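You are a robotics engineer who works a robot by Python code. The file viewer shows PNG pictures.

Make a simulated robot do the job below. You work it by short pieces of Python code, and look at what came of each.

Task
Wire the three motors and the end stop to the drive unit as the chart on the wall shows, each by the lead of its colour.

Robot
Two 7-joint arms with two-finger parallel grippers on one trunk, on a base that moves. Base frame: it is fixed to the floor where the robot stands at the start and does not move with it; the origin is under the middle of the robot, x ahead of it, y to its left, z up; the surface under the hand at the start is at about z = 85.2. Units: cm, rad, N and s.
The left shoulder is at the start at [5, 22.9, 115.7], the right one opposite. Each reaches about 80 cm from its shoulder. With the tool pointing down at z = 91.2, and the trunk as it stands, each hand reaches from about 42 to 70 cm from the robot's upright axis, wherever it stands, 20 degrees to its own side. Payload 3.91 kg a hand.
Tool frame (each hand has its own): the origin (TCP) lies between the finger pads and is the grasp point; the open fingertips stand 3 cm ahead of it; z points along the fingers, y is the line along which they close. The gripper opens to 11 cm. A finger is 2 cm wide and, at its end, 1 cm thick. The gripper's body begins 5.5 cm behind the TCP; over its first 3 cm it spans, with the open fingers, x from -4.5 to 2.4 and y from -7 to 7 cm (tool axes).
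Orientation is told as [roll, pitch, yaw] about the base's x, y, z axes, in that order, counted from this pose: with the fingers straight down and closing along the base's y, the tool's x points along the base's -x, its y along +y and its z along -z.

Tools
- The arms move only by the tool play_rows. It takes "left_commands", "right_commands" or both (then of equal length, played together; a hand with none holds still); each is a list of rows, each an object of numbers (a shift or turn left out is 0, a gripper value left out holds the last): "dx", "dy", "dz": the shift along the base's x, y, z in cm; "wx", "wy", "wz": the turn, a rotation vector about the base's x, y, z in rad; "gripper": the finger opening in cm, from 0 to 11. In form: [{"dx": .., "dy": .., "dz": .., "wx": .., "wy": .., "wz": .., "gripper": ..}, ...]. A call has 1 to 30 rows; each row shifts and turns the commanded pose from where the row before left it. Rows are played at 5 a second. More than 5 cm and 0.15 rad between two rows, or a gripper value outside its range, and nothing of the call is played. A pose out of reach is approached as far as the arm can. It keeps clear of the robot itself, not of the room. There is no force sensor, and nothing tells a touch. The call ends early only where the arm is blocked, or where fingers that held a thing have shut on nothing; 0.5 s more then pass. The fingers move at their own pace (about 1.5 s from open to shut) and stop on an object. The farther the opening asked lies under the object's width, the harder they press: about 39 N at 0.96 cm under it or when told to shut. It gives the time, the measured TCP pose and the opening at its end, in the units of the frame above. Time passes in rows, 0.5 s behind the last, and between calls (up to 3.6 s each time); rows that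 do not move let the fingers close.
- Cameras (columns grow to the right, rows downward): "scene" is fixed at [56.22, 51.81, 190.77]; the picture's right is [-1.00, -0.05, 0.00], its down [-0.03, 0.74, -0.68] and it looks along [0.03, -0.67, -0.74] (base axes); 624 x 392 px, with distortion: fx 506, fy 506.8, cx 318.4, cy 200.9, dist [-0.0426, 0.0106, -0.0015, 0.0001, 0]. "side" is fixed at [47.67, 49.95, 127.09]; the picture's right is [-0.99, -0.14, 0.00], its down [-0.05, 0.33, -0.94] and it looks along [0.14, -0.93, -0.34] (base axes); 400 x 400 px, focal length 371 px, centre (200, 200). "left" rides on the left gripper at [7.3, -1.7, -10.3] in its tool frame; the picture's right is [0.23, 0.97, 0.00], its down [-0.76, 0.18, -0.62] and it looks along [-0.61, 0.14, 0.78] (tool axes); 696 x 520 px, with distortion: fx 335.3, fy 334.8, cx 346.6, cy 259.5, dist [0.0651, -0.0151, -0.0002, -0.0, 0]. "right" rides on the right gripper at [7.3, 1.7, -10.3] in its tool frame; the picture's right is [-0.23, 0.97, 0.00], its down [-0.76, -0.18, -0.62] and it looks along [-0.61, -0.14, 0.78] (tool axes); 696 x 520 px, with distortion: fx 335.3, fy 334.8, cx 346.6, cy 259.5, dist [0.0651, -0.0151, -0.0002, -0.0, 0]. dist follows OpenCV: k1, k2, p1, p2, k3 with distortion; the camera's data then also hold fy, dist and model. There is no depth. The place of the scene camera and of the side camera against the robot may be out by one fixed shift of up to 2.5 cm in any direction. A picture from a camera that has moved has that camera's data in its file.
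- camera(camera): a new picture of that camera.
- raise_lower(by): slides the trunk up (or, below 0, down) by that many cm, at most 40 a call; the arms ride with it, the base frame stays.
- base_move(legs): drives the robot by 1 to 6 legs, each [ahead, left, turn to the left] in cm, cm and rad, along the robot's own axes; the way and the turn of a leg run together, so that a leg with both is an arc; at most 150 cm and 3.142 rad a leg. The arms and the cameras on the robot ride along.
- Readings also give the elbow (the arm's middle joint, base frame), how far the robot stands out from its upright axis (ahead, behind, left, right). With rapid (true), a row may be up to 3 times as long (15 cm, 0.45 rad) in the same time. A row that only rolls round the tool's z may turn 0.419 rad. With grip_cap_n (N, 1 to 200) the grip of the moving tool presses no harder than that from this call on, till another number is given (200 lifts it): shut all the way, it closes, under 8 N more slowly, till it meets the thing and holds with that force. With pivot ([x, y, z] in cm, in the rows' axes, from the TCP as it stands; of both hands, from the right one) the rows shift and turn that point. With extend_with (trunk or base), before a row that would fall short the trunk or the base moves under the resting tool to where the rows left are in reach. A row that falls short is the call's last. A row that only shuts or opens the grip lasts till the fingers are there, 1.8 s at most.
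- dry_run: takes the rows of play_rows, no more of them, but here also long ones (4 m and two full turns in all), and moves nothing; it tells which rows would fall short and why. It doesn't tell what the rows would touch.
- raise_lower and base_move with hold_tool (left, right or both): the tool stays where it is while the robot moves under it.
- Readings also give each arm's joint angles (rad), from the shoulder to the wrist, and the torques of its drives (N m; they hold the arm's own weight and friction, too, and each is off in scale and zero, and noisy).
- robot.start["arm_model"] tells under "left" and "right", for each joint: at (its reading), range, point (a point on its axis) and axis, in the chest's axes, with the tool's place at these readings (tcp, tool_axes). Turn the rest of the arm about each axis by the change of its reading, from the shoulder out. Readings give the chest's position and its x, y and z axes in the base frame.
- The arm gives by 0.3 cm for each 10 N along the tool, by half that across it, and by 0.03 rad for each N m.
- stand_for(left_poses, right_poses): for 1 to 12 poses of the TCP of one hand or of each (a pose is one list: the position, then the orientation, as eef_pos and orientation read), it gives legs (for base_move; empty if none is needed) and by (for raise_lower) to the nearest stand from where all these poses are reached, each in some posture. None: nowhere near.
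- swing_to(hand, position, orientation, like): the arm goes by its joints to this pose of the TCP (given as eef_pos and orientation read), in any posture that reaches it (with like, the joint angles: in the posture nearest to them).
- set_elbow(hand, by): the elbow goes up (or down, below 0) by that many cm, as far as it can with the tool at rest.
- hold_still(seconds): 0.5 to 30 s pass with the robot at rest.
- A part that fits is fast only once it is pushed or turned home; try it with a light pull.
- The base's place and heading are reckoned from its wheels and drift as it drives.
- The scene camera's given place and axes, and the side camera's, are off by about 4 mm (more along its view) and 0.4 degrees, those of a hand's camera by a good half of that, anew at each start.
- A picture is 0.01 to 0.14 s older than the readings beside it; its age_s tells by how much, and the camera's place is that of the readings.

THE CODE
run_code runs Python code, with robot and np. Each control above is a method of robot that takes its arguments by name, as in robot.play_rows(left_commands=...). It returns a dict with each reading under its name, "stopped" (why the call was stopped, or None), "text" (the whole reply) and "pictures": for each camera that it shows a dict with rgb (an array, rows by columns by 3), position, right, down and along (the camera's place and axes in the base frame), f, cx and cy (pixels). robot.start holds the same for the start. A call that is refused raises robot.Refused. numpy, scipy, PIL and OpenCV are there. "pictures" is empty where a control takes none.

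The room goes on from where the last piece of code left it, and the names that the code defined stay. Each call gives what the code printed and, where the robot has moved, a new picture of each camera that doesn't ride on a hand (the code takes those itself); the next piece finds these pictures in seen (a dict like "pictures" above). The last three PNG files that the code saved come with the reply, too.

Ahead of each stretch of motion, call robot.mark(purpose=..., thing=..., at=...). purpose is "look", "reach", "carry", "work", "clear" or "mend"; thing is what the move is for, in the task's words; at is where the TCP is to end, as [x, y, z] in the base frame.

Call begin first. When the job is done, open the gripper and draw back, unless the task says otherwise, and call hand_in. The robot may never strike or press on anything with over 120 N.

Request:
begin()

```text
The code runs in /workdir/runs/start0.
time: 0.0
left_eef_pos: [34.78, -5.74, 115.62]
left_orientation: [0.001, 0.0, -0.001]
left_opening: 11.0
left_joint angles: [1.901, 0.072, -1.312, 1.6, -1.222, 1.827, -1.525]
left_joint torques: [12.77, 1.92, 6.28, -1.37, 0.0, 0.03, 0.07]
left_elbow: [34.2, 23.03, 126.22]
right_eef_pos: [30.73, -46.85, 119.1]
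right_orientation: [-0.001, 0.001, 0.001]
right_opening: 10.99
right_joint angles: [1.88, -0.168, 1.134, 1.775, 1.143, 1.958, 1.379]
right_joint torques: [11.9, -1.21, -5.42, -2.16, -0.02, -0.1, -0.02]
right_elbow: [34.09, -19.56, 125.91]
trunk travel left (down, up): [-37.7, 12.6]
robot x, y, heading: [0.24, 0.36, -0.002]
stands out: [40.9, 29.5, 29.5, 53.9]
chest position: [0.1, 0.0, 115.73]
chest axes: [[1.0, 0.0, 0.0], [0.0, 1.0, 0.0], [0.0, 0.0, 1.0]]
at 0 s; pictures: scene, side
```

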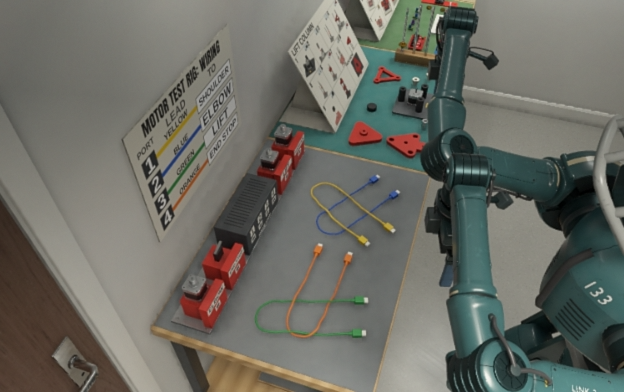

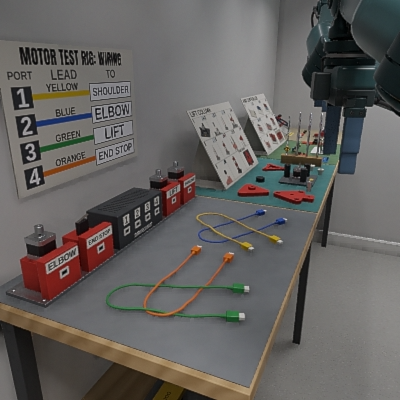

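```python
from PIL import Image
import cv2, json
print(robot.start.keys())
P={}
for c in ['scene','side','left','right']:
    r=robot.camera(camera=c)
    P[c]=r['pictures'][c]
    print(c,{k:v for k,v in P[c].items() if k!='rgb'})
def save(img,name,s=1,box=None):
    im=Image.fromarray(img)
    if box: im=im.crop(box)
    if s!=1: im=im.resize((int(im.width*s),int(im.height*s)),Image.LANCZOS)
    im.save(name)
save(P['side']['rgb'],'side.png',4,(0,130,310,370))
save(P['left']['rgb'],'left.png',2)
save(P['right']['rgb'],'right.png',2)
print(robot.start['arm_model'])
```

```text
dict_keys(['stopped', 'text', 'time', 'left_eef_pos', 'left_orientation', 'left_opening', 'left_joint angles', 'left_joint torques', 'left_elbow', 'right_eef_pos', 'right_orientation', 'right_opening', 'right_joint angles', 'right_joint torques', 'right_elbow', 'trunk travel left (down, up)', 'robot x, y, heading', 'stands out', 'chest position', 'chest axes', 'pictures', 'arm_model'])
scene {'position': array([ 56.22,  51.81, 190.77]), 'right': array([-0.9989, -0.0458,  0.    ]), 'down': array([-0.0338,  0.7365, -0.6756]), 'along': array([ 0.031 , -0.6749, -0.7373]), 'f': 506.0, 'cx': 318.4, 'cy': 200.9, 'fy': 506.8, 'dist': array([-0.0426,  0.0106, -0.0015,  0.0001,  0.    ]), 'model': 'radial', 'age_s': 0.102}
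side {'position': array([ 47.67,  49.95, 127.09]), 'right': array([-0.9895, -0.1449,  0.    ]), 'down': array([-0.0486,  0.3316, -0.9422]), 'along': array([ 0.1365, -0.9322, -0.3351]), 'f': 371.0, 'cx': 200.0, 'cy': 200.0, 'age_s': 0.106}
left {'position': array([ 27.53,  -7.34, 125.7 ]), 'right': array([-0.227 ,  0.9738,  0.0015]), 'down': array([0.7623, 0.1768, 0.6226]), 'along': array([ 0.6061,  0.1425, -0.7826]), 'f': 335.3, 'cx': 346.6, 'cy': 259.5, 'fy': 334.8, 'dist': array([ 0.0651, -0.0151, -0.0002, -0.    ,  0.    ]), 'model': 'radial', 'age_s': 0.041}
right {'position': array([ 23.48, -45.32, 129.39]), 'right': array([ 2.259e-01,  9.742e-01, -9.000e-04]), 'down': array([ 0.7623, -0.1763,  0.6228]), 'along': array([ 0.6066, -0.1413, -0.7824]), 'f': 335.3, 'cx': 346.6, 'cy': 259.5, 'fy': 334.8, 'dist': array([ 0.0651, -0.0151, -0.0002, -0.    ,  0.    ]), 'model': 'radial', 'age_s': 0.033}
{'left': {'at': [1.90101, 0.07208, -1.31301, 1.59977, -1.22156, 1.82788, -1.52524], 'range': [[-1.15192, 2.96706], [-0.40143, 2.56563], [-2.56563, 2.56563], [0.03491, 2.51327], [-2.86234, 2.86234], [-2.00713, 2.00713], [-3.00197, 3.00197]], 'point': [[5.0, 16.46, 0.0], [5.0, 22.9, 0.0], [13.77, 23.57, 3.01], [34.22, 23.2, 10.55], [35.68, 14.02, 13.66], [34.78, -5.69, 18.84], [34.78, -5.69, 13.34]], 'axis': [[0.0, -1.0, 0.0], [-0.3242, 0.0, 0.946], [-0.9435, -0.0721, -0.3234], [0.3309, -0.2542, -0.9088], [0.044, 0.9661, -0.2542], [0.999, -0.0455, 0.0], [0.0, 0.0, 1.0]], 'slides': [False, False, False, False, False, False, False], 'tcp': [34.78, -5.69, -0.16], 'tool_axes': [[-1.0, 0.0, 0.0], [0.0, 1.0, 0.0], [0.0, 0.0, -1.0]]}, 'right': {'at': [1.87955, -0.16703, 1.13394, 1.77517, 1.14284, 1.95791, 1.37898], 'range': [[-1.15192, 2.96706], [-0.40143, 2.56563], [-2.56563, 2.56563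], [0.03491, 2.51327], [-2.86234, 2.86234], [-2.00713, 2.00713], [-3.00197, 3.00197]], 'point': [[5.0, -16.46, 0.0], [5.0, -22.9, 0.0], [13.74, -21.35, 2.79], [34.15, -19.53, 10.18], [34.31, -28.29, 14.59], [30.72, -46.83, 22.31], [30.72, -46.84, 16.81]], 'axis': [[0.0, -1.0, 0.0], [0.3038, 0.0, -0.9527], [0.9395, 0.1662, 0.2996], [0.3423, -0.4172, -0.8419], [-0.1761, -0.9086, 0.3787], [0.9818, -0.1901, 0.0004], [0.0002, -0.0012, -1.0]], 'slides': [False, False, False, False, False, False, False], 'tcp': [30.72, -46.85, 3.31], 'tool_axes': [[-1.0, -0.0006, -0.0002], [-0.0006, 1.0, -0.0012], [0.0002, -0.0012, -1.0]]}}
at 0 s; pictures: side.png, left.png, right.png
```

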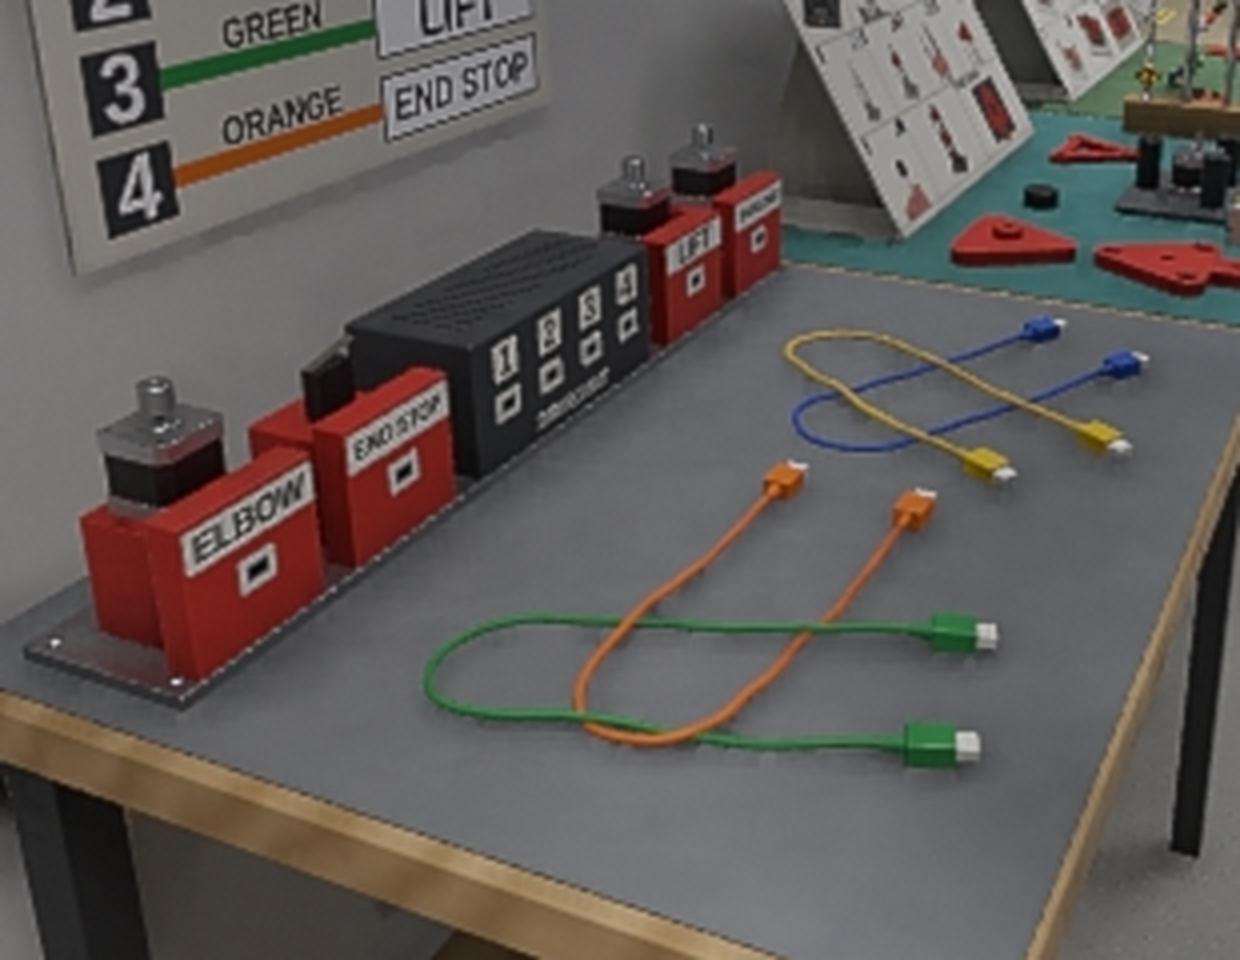

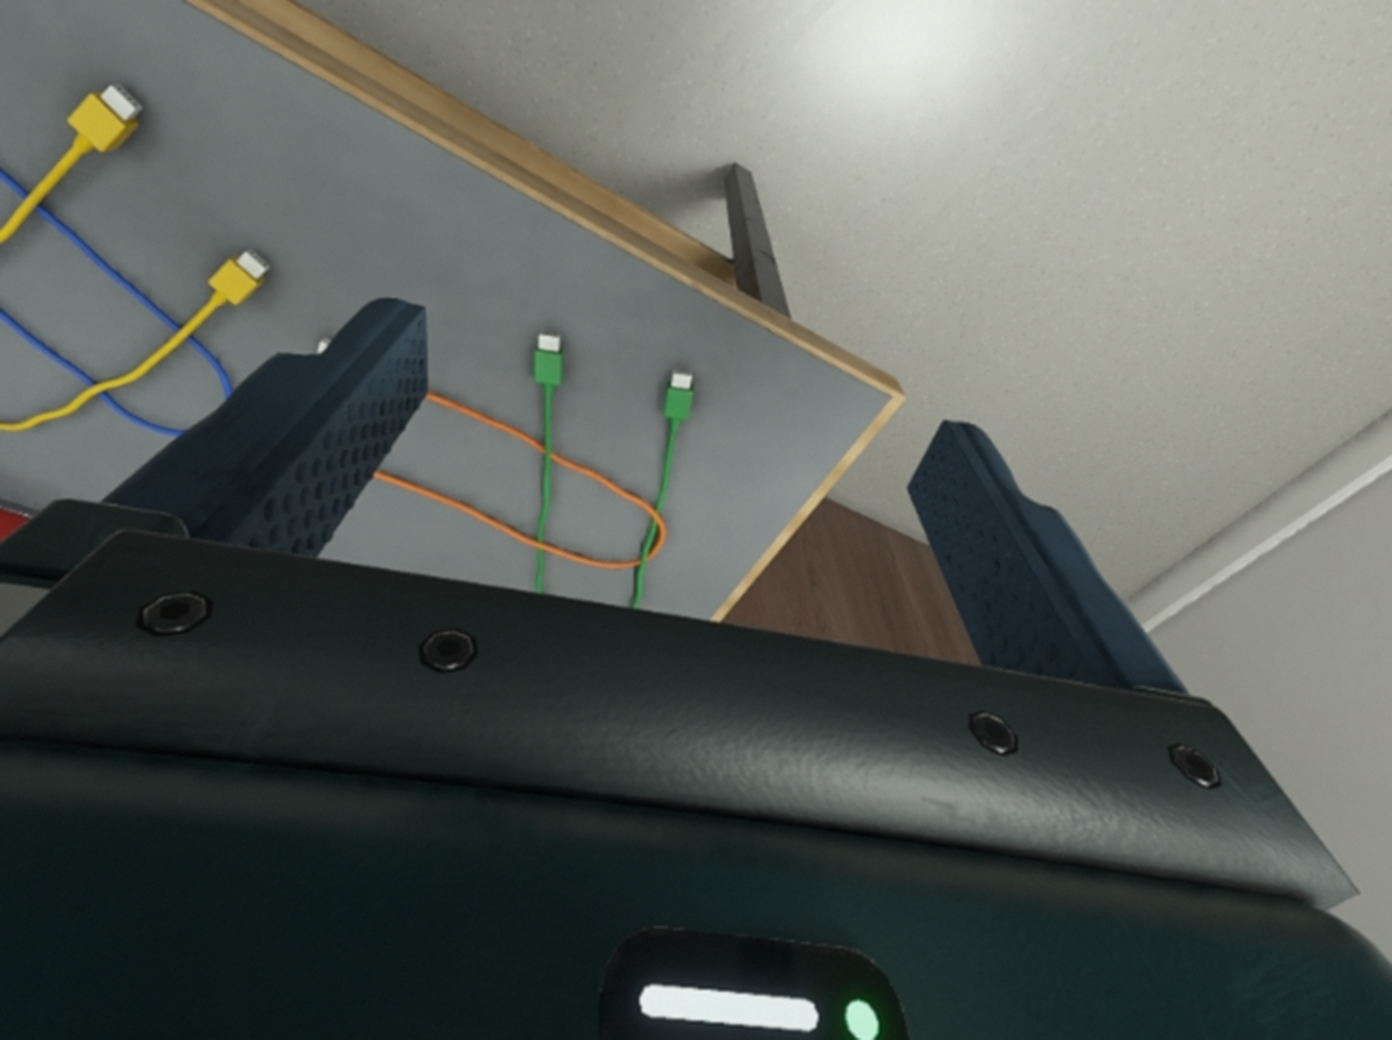

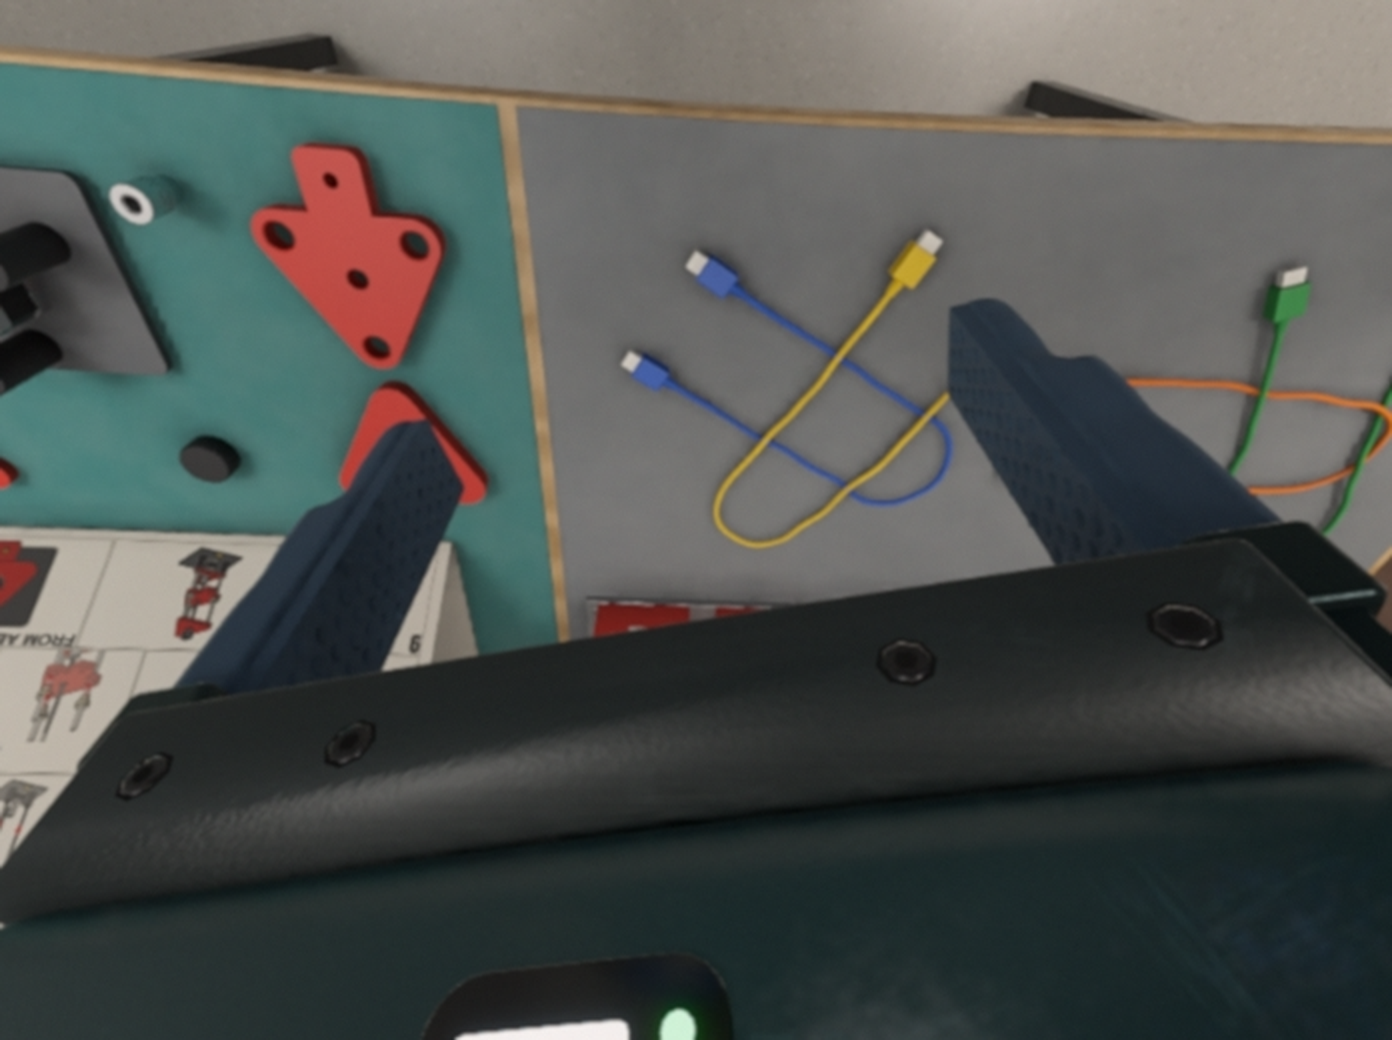

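```python
save(P['scene']['rgb'],'scene.png',5,(140,110,440,370))
save(P['side']['rgb'],'chart.png',6,(0,30,150,210))
save(P['side']['rgb'],'side2.png',8,(10,160,205,310))
```

```text
at 0 s; pictures: scene.png, chart.png, side2.png
```

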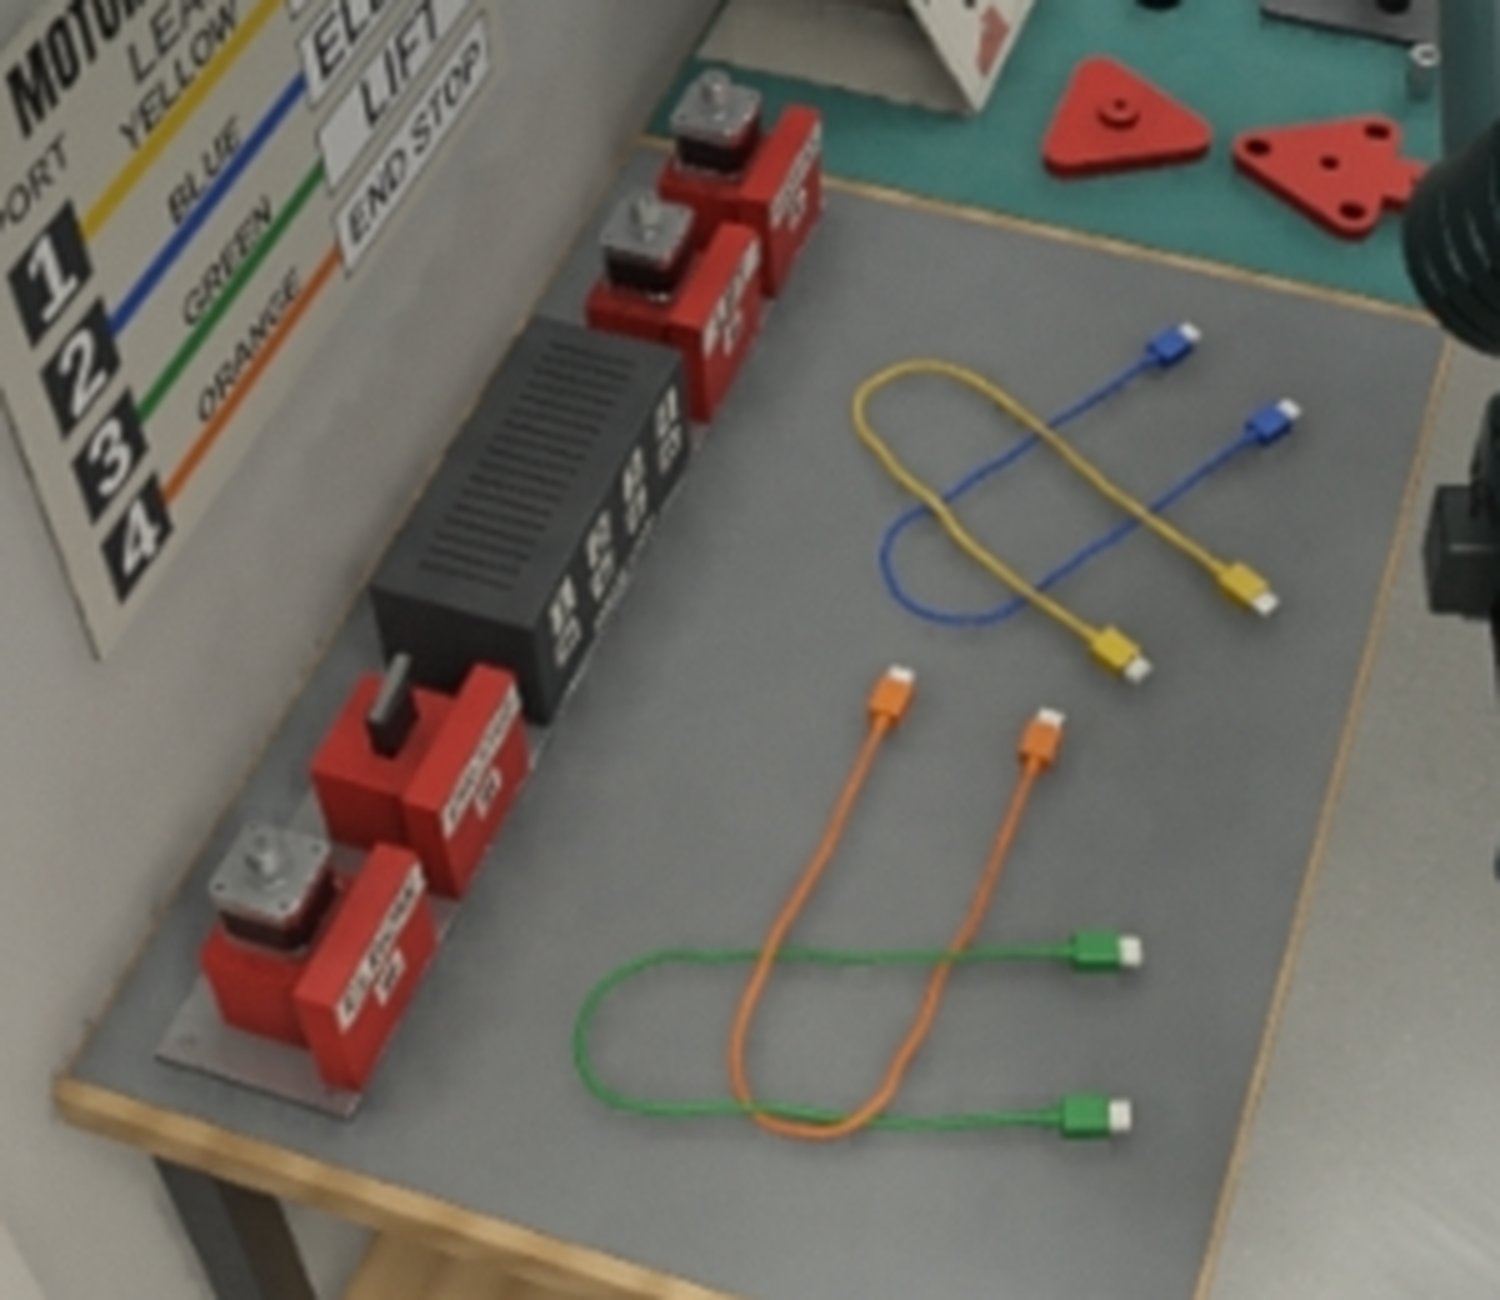

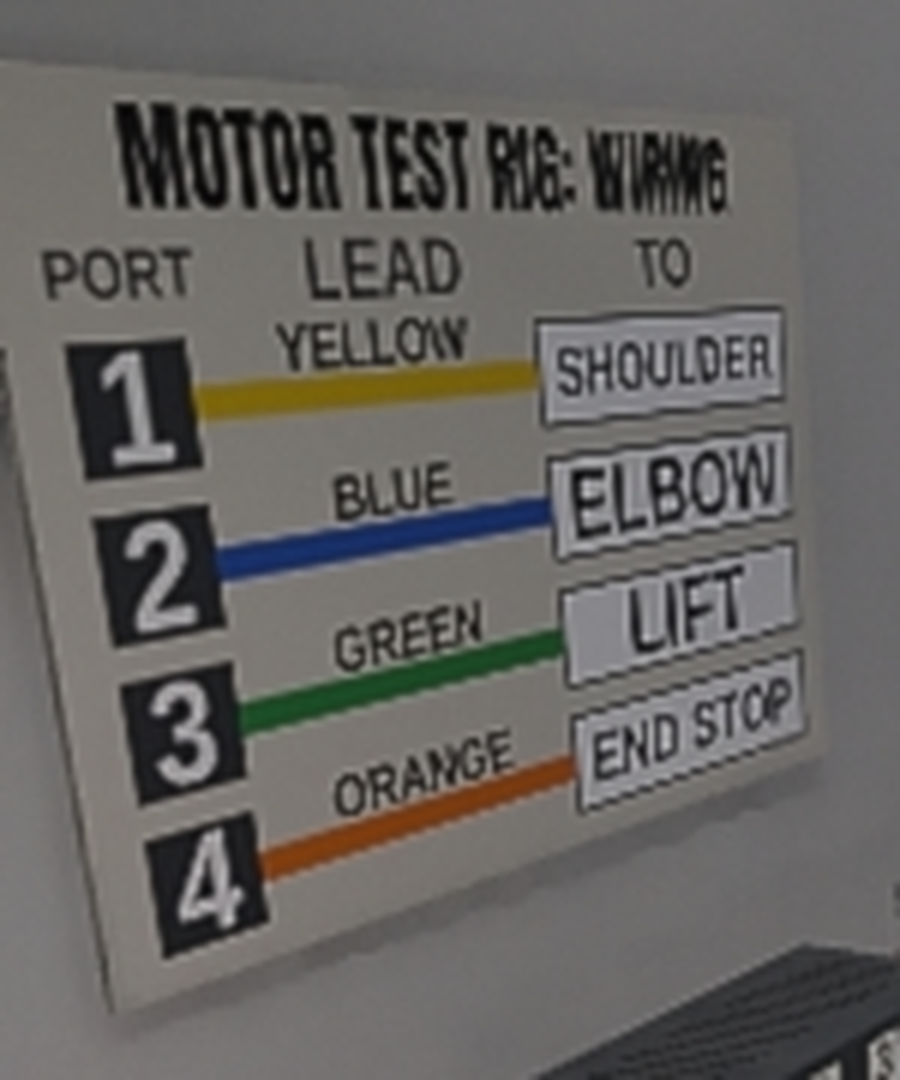

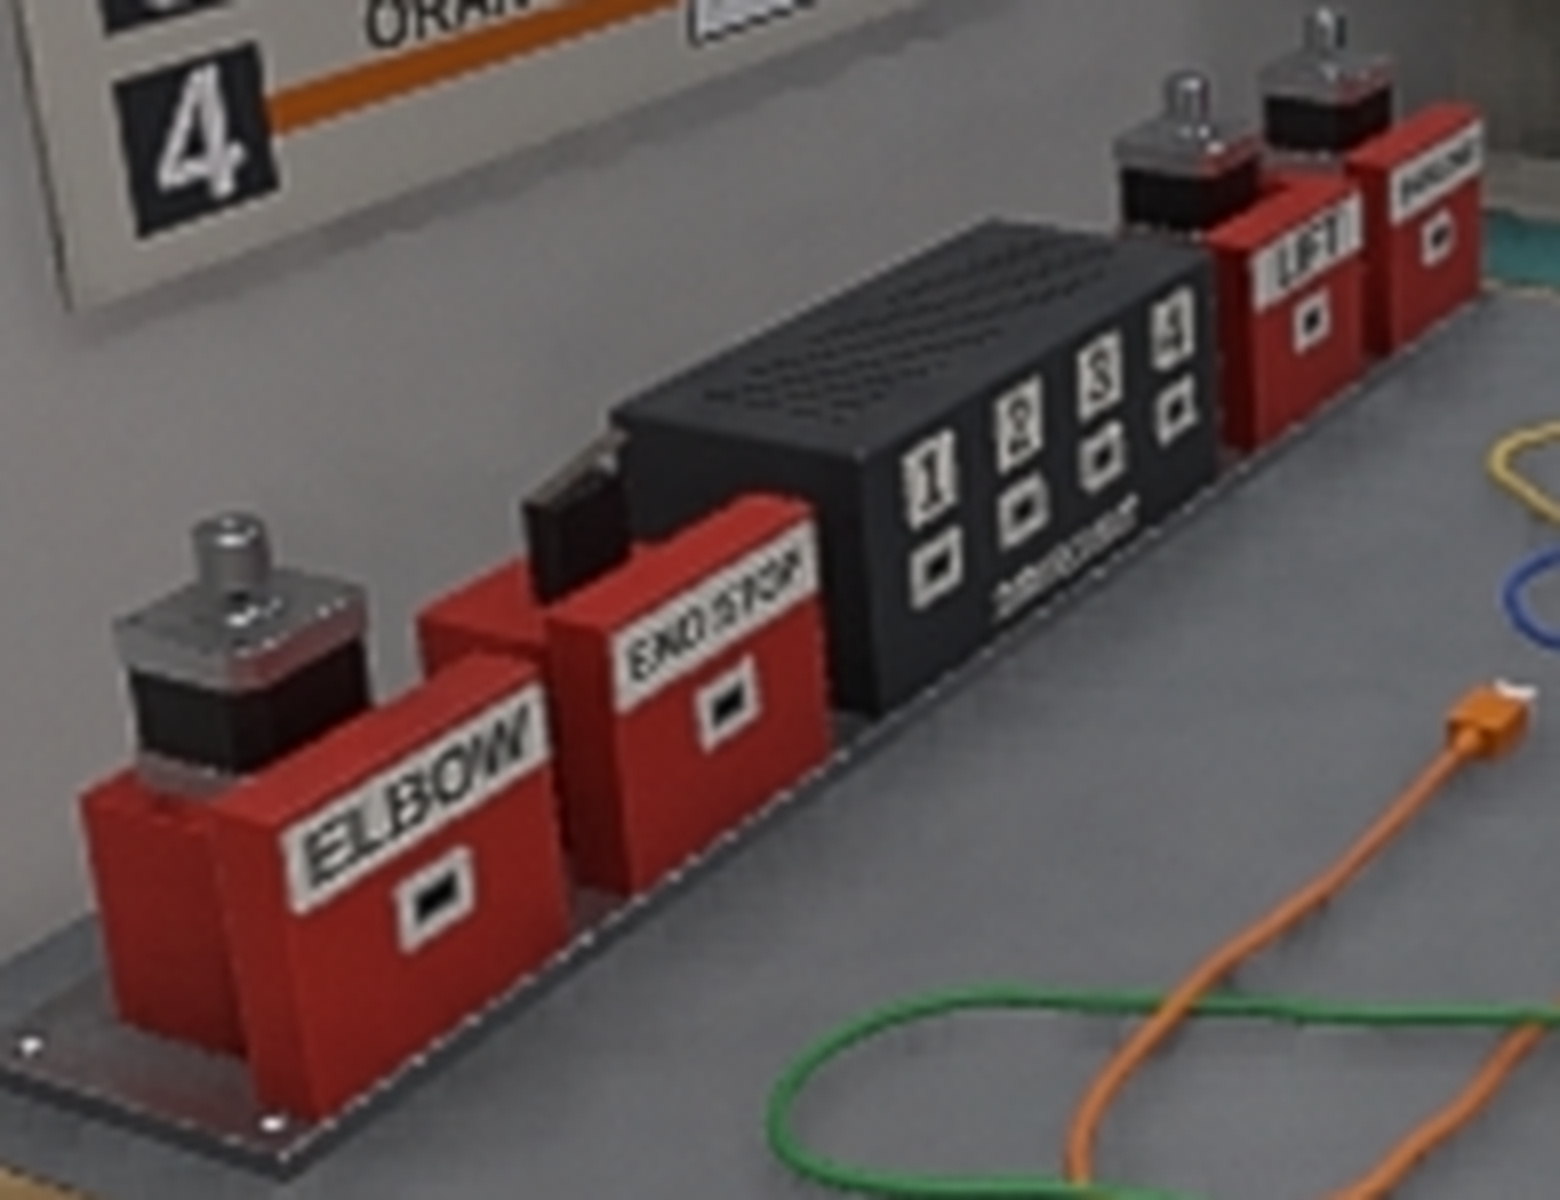

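```python
from scipy.spatial.transform import Rotation as Rot
from scipy.optimize import least_squares
def Kd(p):
    K=np.array([[p['f'],0,p['cx']],[0,p.get('fy',p['f']),p['cy']],[0,0,1.]])
    d=np.array(p.get('dist',np.zeros(5)),float)
    return K,d
def Rc(p):
    R=np.array([p['right'],p['down'],p['along']],float).T
    u,s,vt=np.linalg.svd(R); return u@vt
def ray(p,uv):
    K,d=Kd(p)
    x=cv2.undistortPointsIter(np.array([[uv]],float),K,d,None,None,(3,100,1e-9))[0,0]
    v=Rc(p)@np.array([x[0],x[1],1.]); return np.array(p['position'],float),v/np.linalg.norm(v)
def proj(p,X):
    K,d=Kd(p); X=np.atleast_2d(np.array(X,float))
    Xc=(X-np.array(p['position']))@Rc(p)
    return cv2.projectPoints(Xc,np.zeros(3),np.zeros(3),K,d)[0][:,0]
def onz(p,uv,z):
    o,v=ray(p,uv); return o+v*(z-o[2])/v[2]
def tri(obs):
    A=np.zeros((3,3));b=np.zeros(3)
    for p,uv in obs:
        o,v=ray(p,uv);M=np.eye(3)-np.outer(v,v);A+=M;b+=M@o
    X=np.linalg.solve(A,b)
    return X,[np.round(proj(p,X)[0]-uv,1).tolist() for p,uv in obs]
def un(uv,s,box=(0,0)): return ((uv[0]+.5)/s-.5+box[0],(uv[1]+.5)/s-.5+box[1])
np.set_printoptions(precision=2,suppress=True,linewidth=160)
sc=lambda u,v:(P['scene'],un((u,v),5,(140,110)))
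sd=lambda u,v:(P['side'],un((u,v),4,(0,130)))
sd2=lambda u,v:(P['side'],un((u,v),8,(10,160)))
lf=lambda u,v:(P['left'],un((u,v),2))
rt=lambda u,v:(P['right'],un((u,v),2))
pl={'blueA':[sc(1168,347),sd(1042,329),rt(651,373)],
'blueB':[sc(1268,423),sd(1123,365),rt(718,277)],
'yelA':[sc(1243,583),sd(1100,436),rt(912,266),lf(103,121)],
'yelB':[sc(1115,650),sd(986,464),lf(235,281)],
'orA':[sc(891,697),sd(784,481)],
'orB':[sc(1042,742),sd(914,510)],
'grA':[sc(1096,950),sd(954,633),lf(548,367),rt(1288,301)],
'grB':[sc(1085,1115),sd(929,745),lf(679,403)]}
for k,o in pl.items():
    print(k,tri(o),tri(o[:2])[0],[onz(p,uv,86) for p,uv in o])
so={'elbow':[sc(390,977),sd2(435,898)],'end':[sc(487,792),sd2(728,704)],'1':[sc(566,643),sd2(936,567)],'2':[sc(602,576),sd2(1022,510)],'3':[sc(637,513),sd2(1101,457)],'4':[sc(671,451),sd2(1176,409)],'lift':[sc(733,331),sd2(1311,321)],'sh':[sc(797,207),sd2(1438,237)]}
for k,o in so.items(): print(k,tri(o))
```

```text
blueA (array([ 44.51, -53.24,  86.5 ]), [[1.9, -0.6], [1.2, 2.3], [0.6, 7.5]]) [ 45.07 -51.73  87.77] [array([ 45.  , -53.49,  86.  ]), array([ 44.81, -56.36,  86.  ]), array([ 43.61, -53.1 ,  86.  ])]
blueB (array([ 39.  , -47.32,  86.58]), [[2.0, -0.5], [1.2, 1.9], [0.3, 8.2]]) [ 39.61 -46.12  87.62] [array([ 39.48, -47.64,  86.  ]), array([ 39.14, -50.09,  86.  ]), array([ 38.18, -47.18,  86.  ])]
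yelA (array([ 40.91, -35.18,  86.35]), [[2.3, 0.9], [2.0, 3.6], [0.9, 5.3], [-9.7, 5.4]]) [ 41.61 -34.36  87.68] [array([ 41.46, -35.75,  86.  ]), array([ 41.26, -37.96,  86.  ]), array([ 40.36, -35.2 ,  86.  ]), array([ 40.28, -34.38,  86.  ])]
yelB (array([ 47.98, -30.18,  86.64]), [[1.8, 0.6], [1.4, 2.8], [-5.5, 8.1]]) [ 48.42 -29.61  87.62] [array([ 48.39, -30.87,  86.  ]), array([ 48.36, -32.91,  86.  ]), array([ 47.15, -29.77,  86.  ])]
orA (array([ 59.91, -26.26,  87.36]), [[0.2, -0.0], [-0.2, 0.0]]) [ 59.91 -26.26  87.36] [array([ 60.  , -27.26,  86.  ]), array([ 60.27, -28.88,  86.  ])]
orB (array([ 52.19, -23.73,  87.42]), [[0.2, -0.0], [-0.2, 0.0]]) [ 52.19 -23.73  87.42] [array([ 52.18, -24.75,  86.  ]), array([ 52.29, -26.39,  86.  ])]
grA (array([ 48.9 , -12.41,  86.19]), [[2.6, 0.5], [2.1, 3.8], [-4.2, 4.4], [-0.3, 4.8]]) [ 49.47 -11.84  87.35] [array([ 49.52, -12.64,  86.  ]), array([ 49.39, -13.98,  86.  ]), array([ 48.27, -11.97,  86.  ]), array([ 48.34, -12.43,  86.  ])]
grB (array([49.65, -3.65, 86.4 ]), [[2.0, 0.4], [1.8, 3.0], [-3.8, 6.1]]) [50.06 -3.32 87.21] [array([50.08, -3.94, 86.  ]), array([50.04, -4.96, 86.  ]), array([48.87, -3.31, 86.  ])]
elbow (array([81.63, -6.52, 91.22]), [[0.0, -0.0], [-0.0, 0.0]])
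end (array([ 78.72, -16.72,  91.35]), [[0.2, -0.1], [-0.3, 0.1]])
1 (array([ 76.13, -25.81,  91.42]), [[0.2, -0.1], [-0.3, 0.1]])
2 (array([ 74.88, -30.18,  91.45]), [[0.2, -0.1], [-0.2, 0.0]])
3 (array([ 73.57, -34.4 ,  91.57]), [[0.1, -0.0], [-0.1, 0.0]])
4 (array([ 72.28, -38.84,  91.57]), [[0.0, -0.0], [-0.0, 0.0]])
lift (array([ 69.75, -48.09,  91.54]), [[0.1, -0.0], [-0.1, 0.0]])
sh (array([ 66.95, -58.57,  91.48]), [[0.1, -0.0], [-0.1, 0.0]])
at 0 s; pictures: none, as the robot has not moved
```

```python
def shot(c,n=4):
    ims=[];
    for i in range(n):
        r=robot.camera(camera=c); p=r['pictures'][c]; ims.append(p['rgb'].astype(float))
    p=dict(p); p['rgb']=np.clip(np.mean(ims,0)+.5,0,255).astype(np.uint8); p['sd']=float(np.std(ims,0).mean()); 
    return p,r
for c in ['scene','side','left','right']:
    p,r=shot(c,4); print(c,p['sd'],r.keys()); P[c]=p
print(r['text'])
def tile(lst,name,cols=2):
    ims=[]
    for img,box,s in lst:
        im=Image.fromarray(img).crop(box); ims.append(im.resize((int(im.width*s),int(im.height*s)),Image.BICUBIC))
    W=max(i.width for i in ims);H=max(i.height for i in ims);rows=(len(ims)+cols-1)//cols
    o=Image.new('RGB',(W*cols,H*rows))
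    for k,i in enumerate(ims): o.paste(i,((k%cols)*W,(k//cols)*H))
    o.save(name)
tile([(P['left']['rgb'],(20,30,90,100),10),(P['left']['rgb'],(85,110,155,180),10),(P['left']['rgb'],(250,205,350,305),7),(P['right']['rgb'],(596,170,696,270),7)],'a.png')
save(P['right']['rgb'],'b.png',7,(300,105,490,285))
save(P['side']['rgb'],'c.png',9,(100,200,290,330))
```

```text
scene 0.6039866377478768 dict_keys(['stopped', 'text', 'taken', 'pictures'])
side 0.6036891011622783 dict_keys(['stopped', 'text', 'taken', 'pictures'])
left 3.853574029276939 dict_keys(['stopped', 'text', 'taken', 'pictures'])
right 3.1426783218364256 dict_keys(['stopped', 'text', 'taken', 'pictures'])
taken
at 0 s; pictures: a.png, b.png, c.png
```

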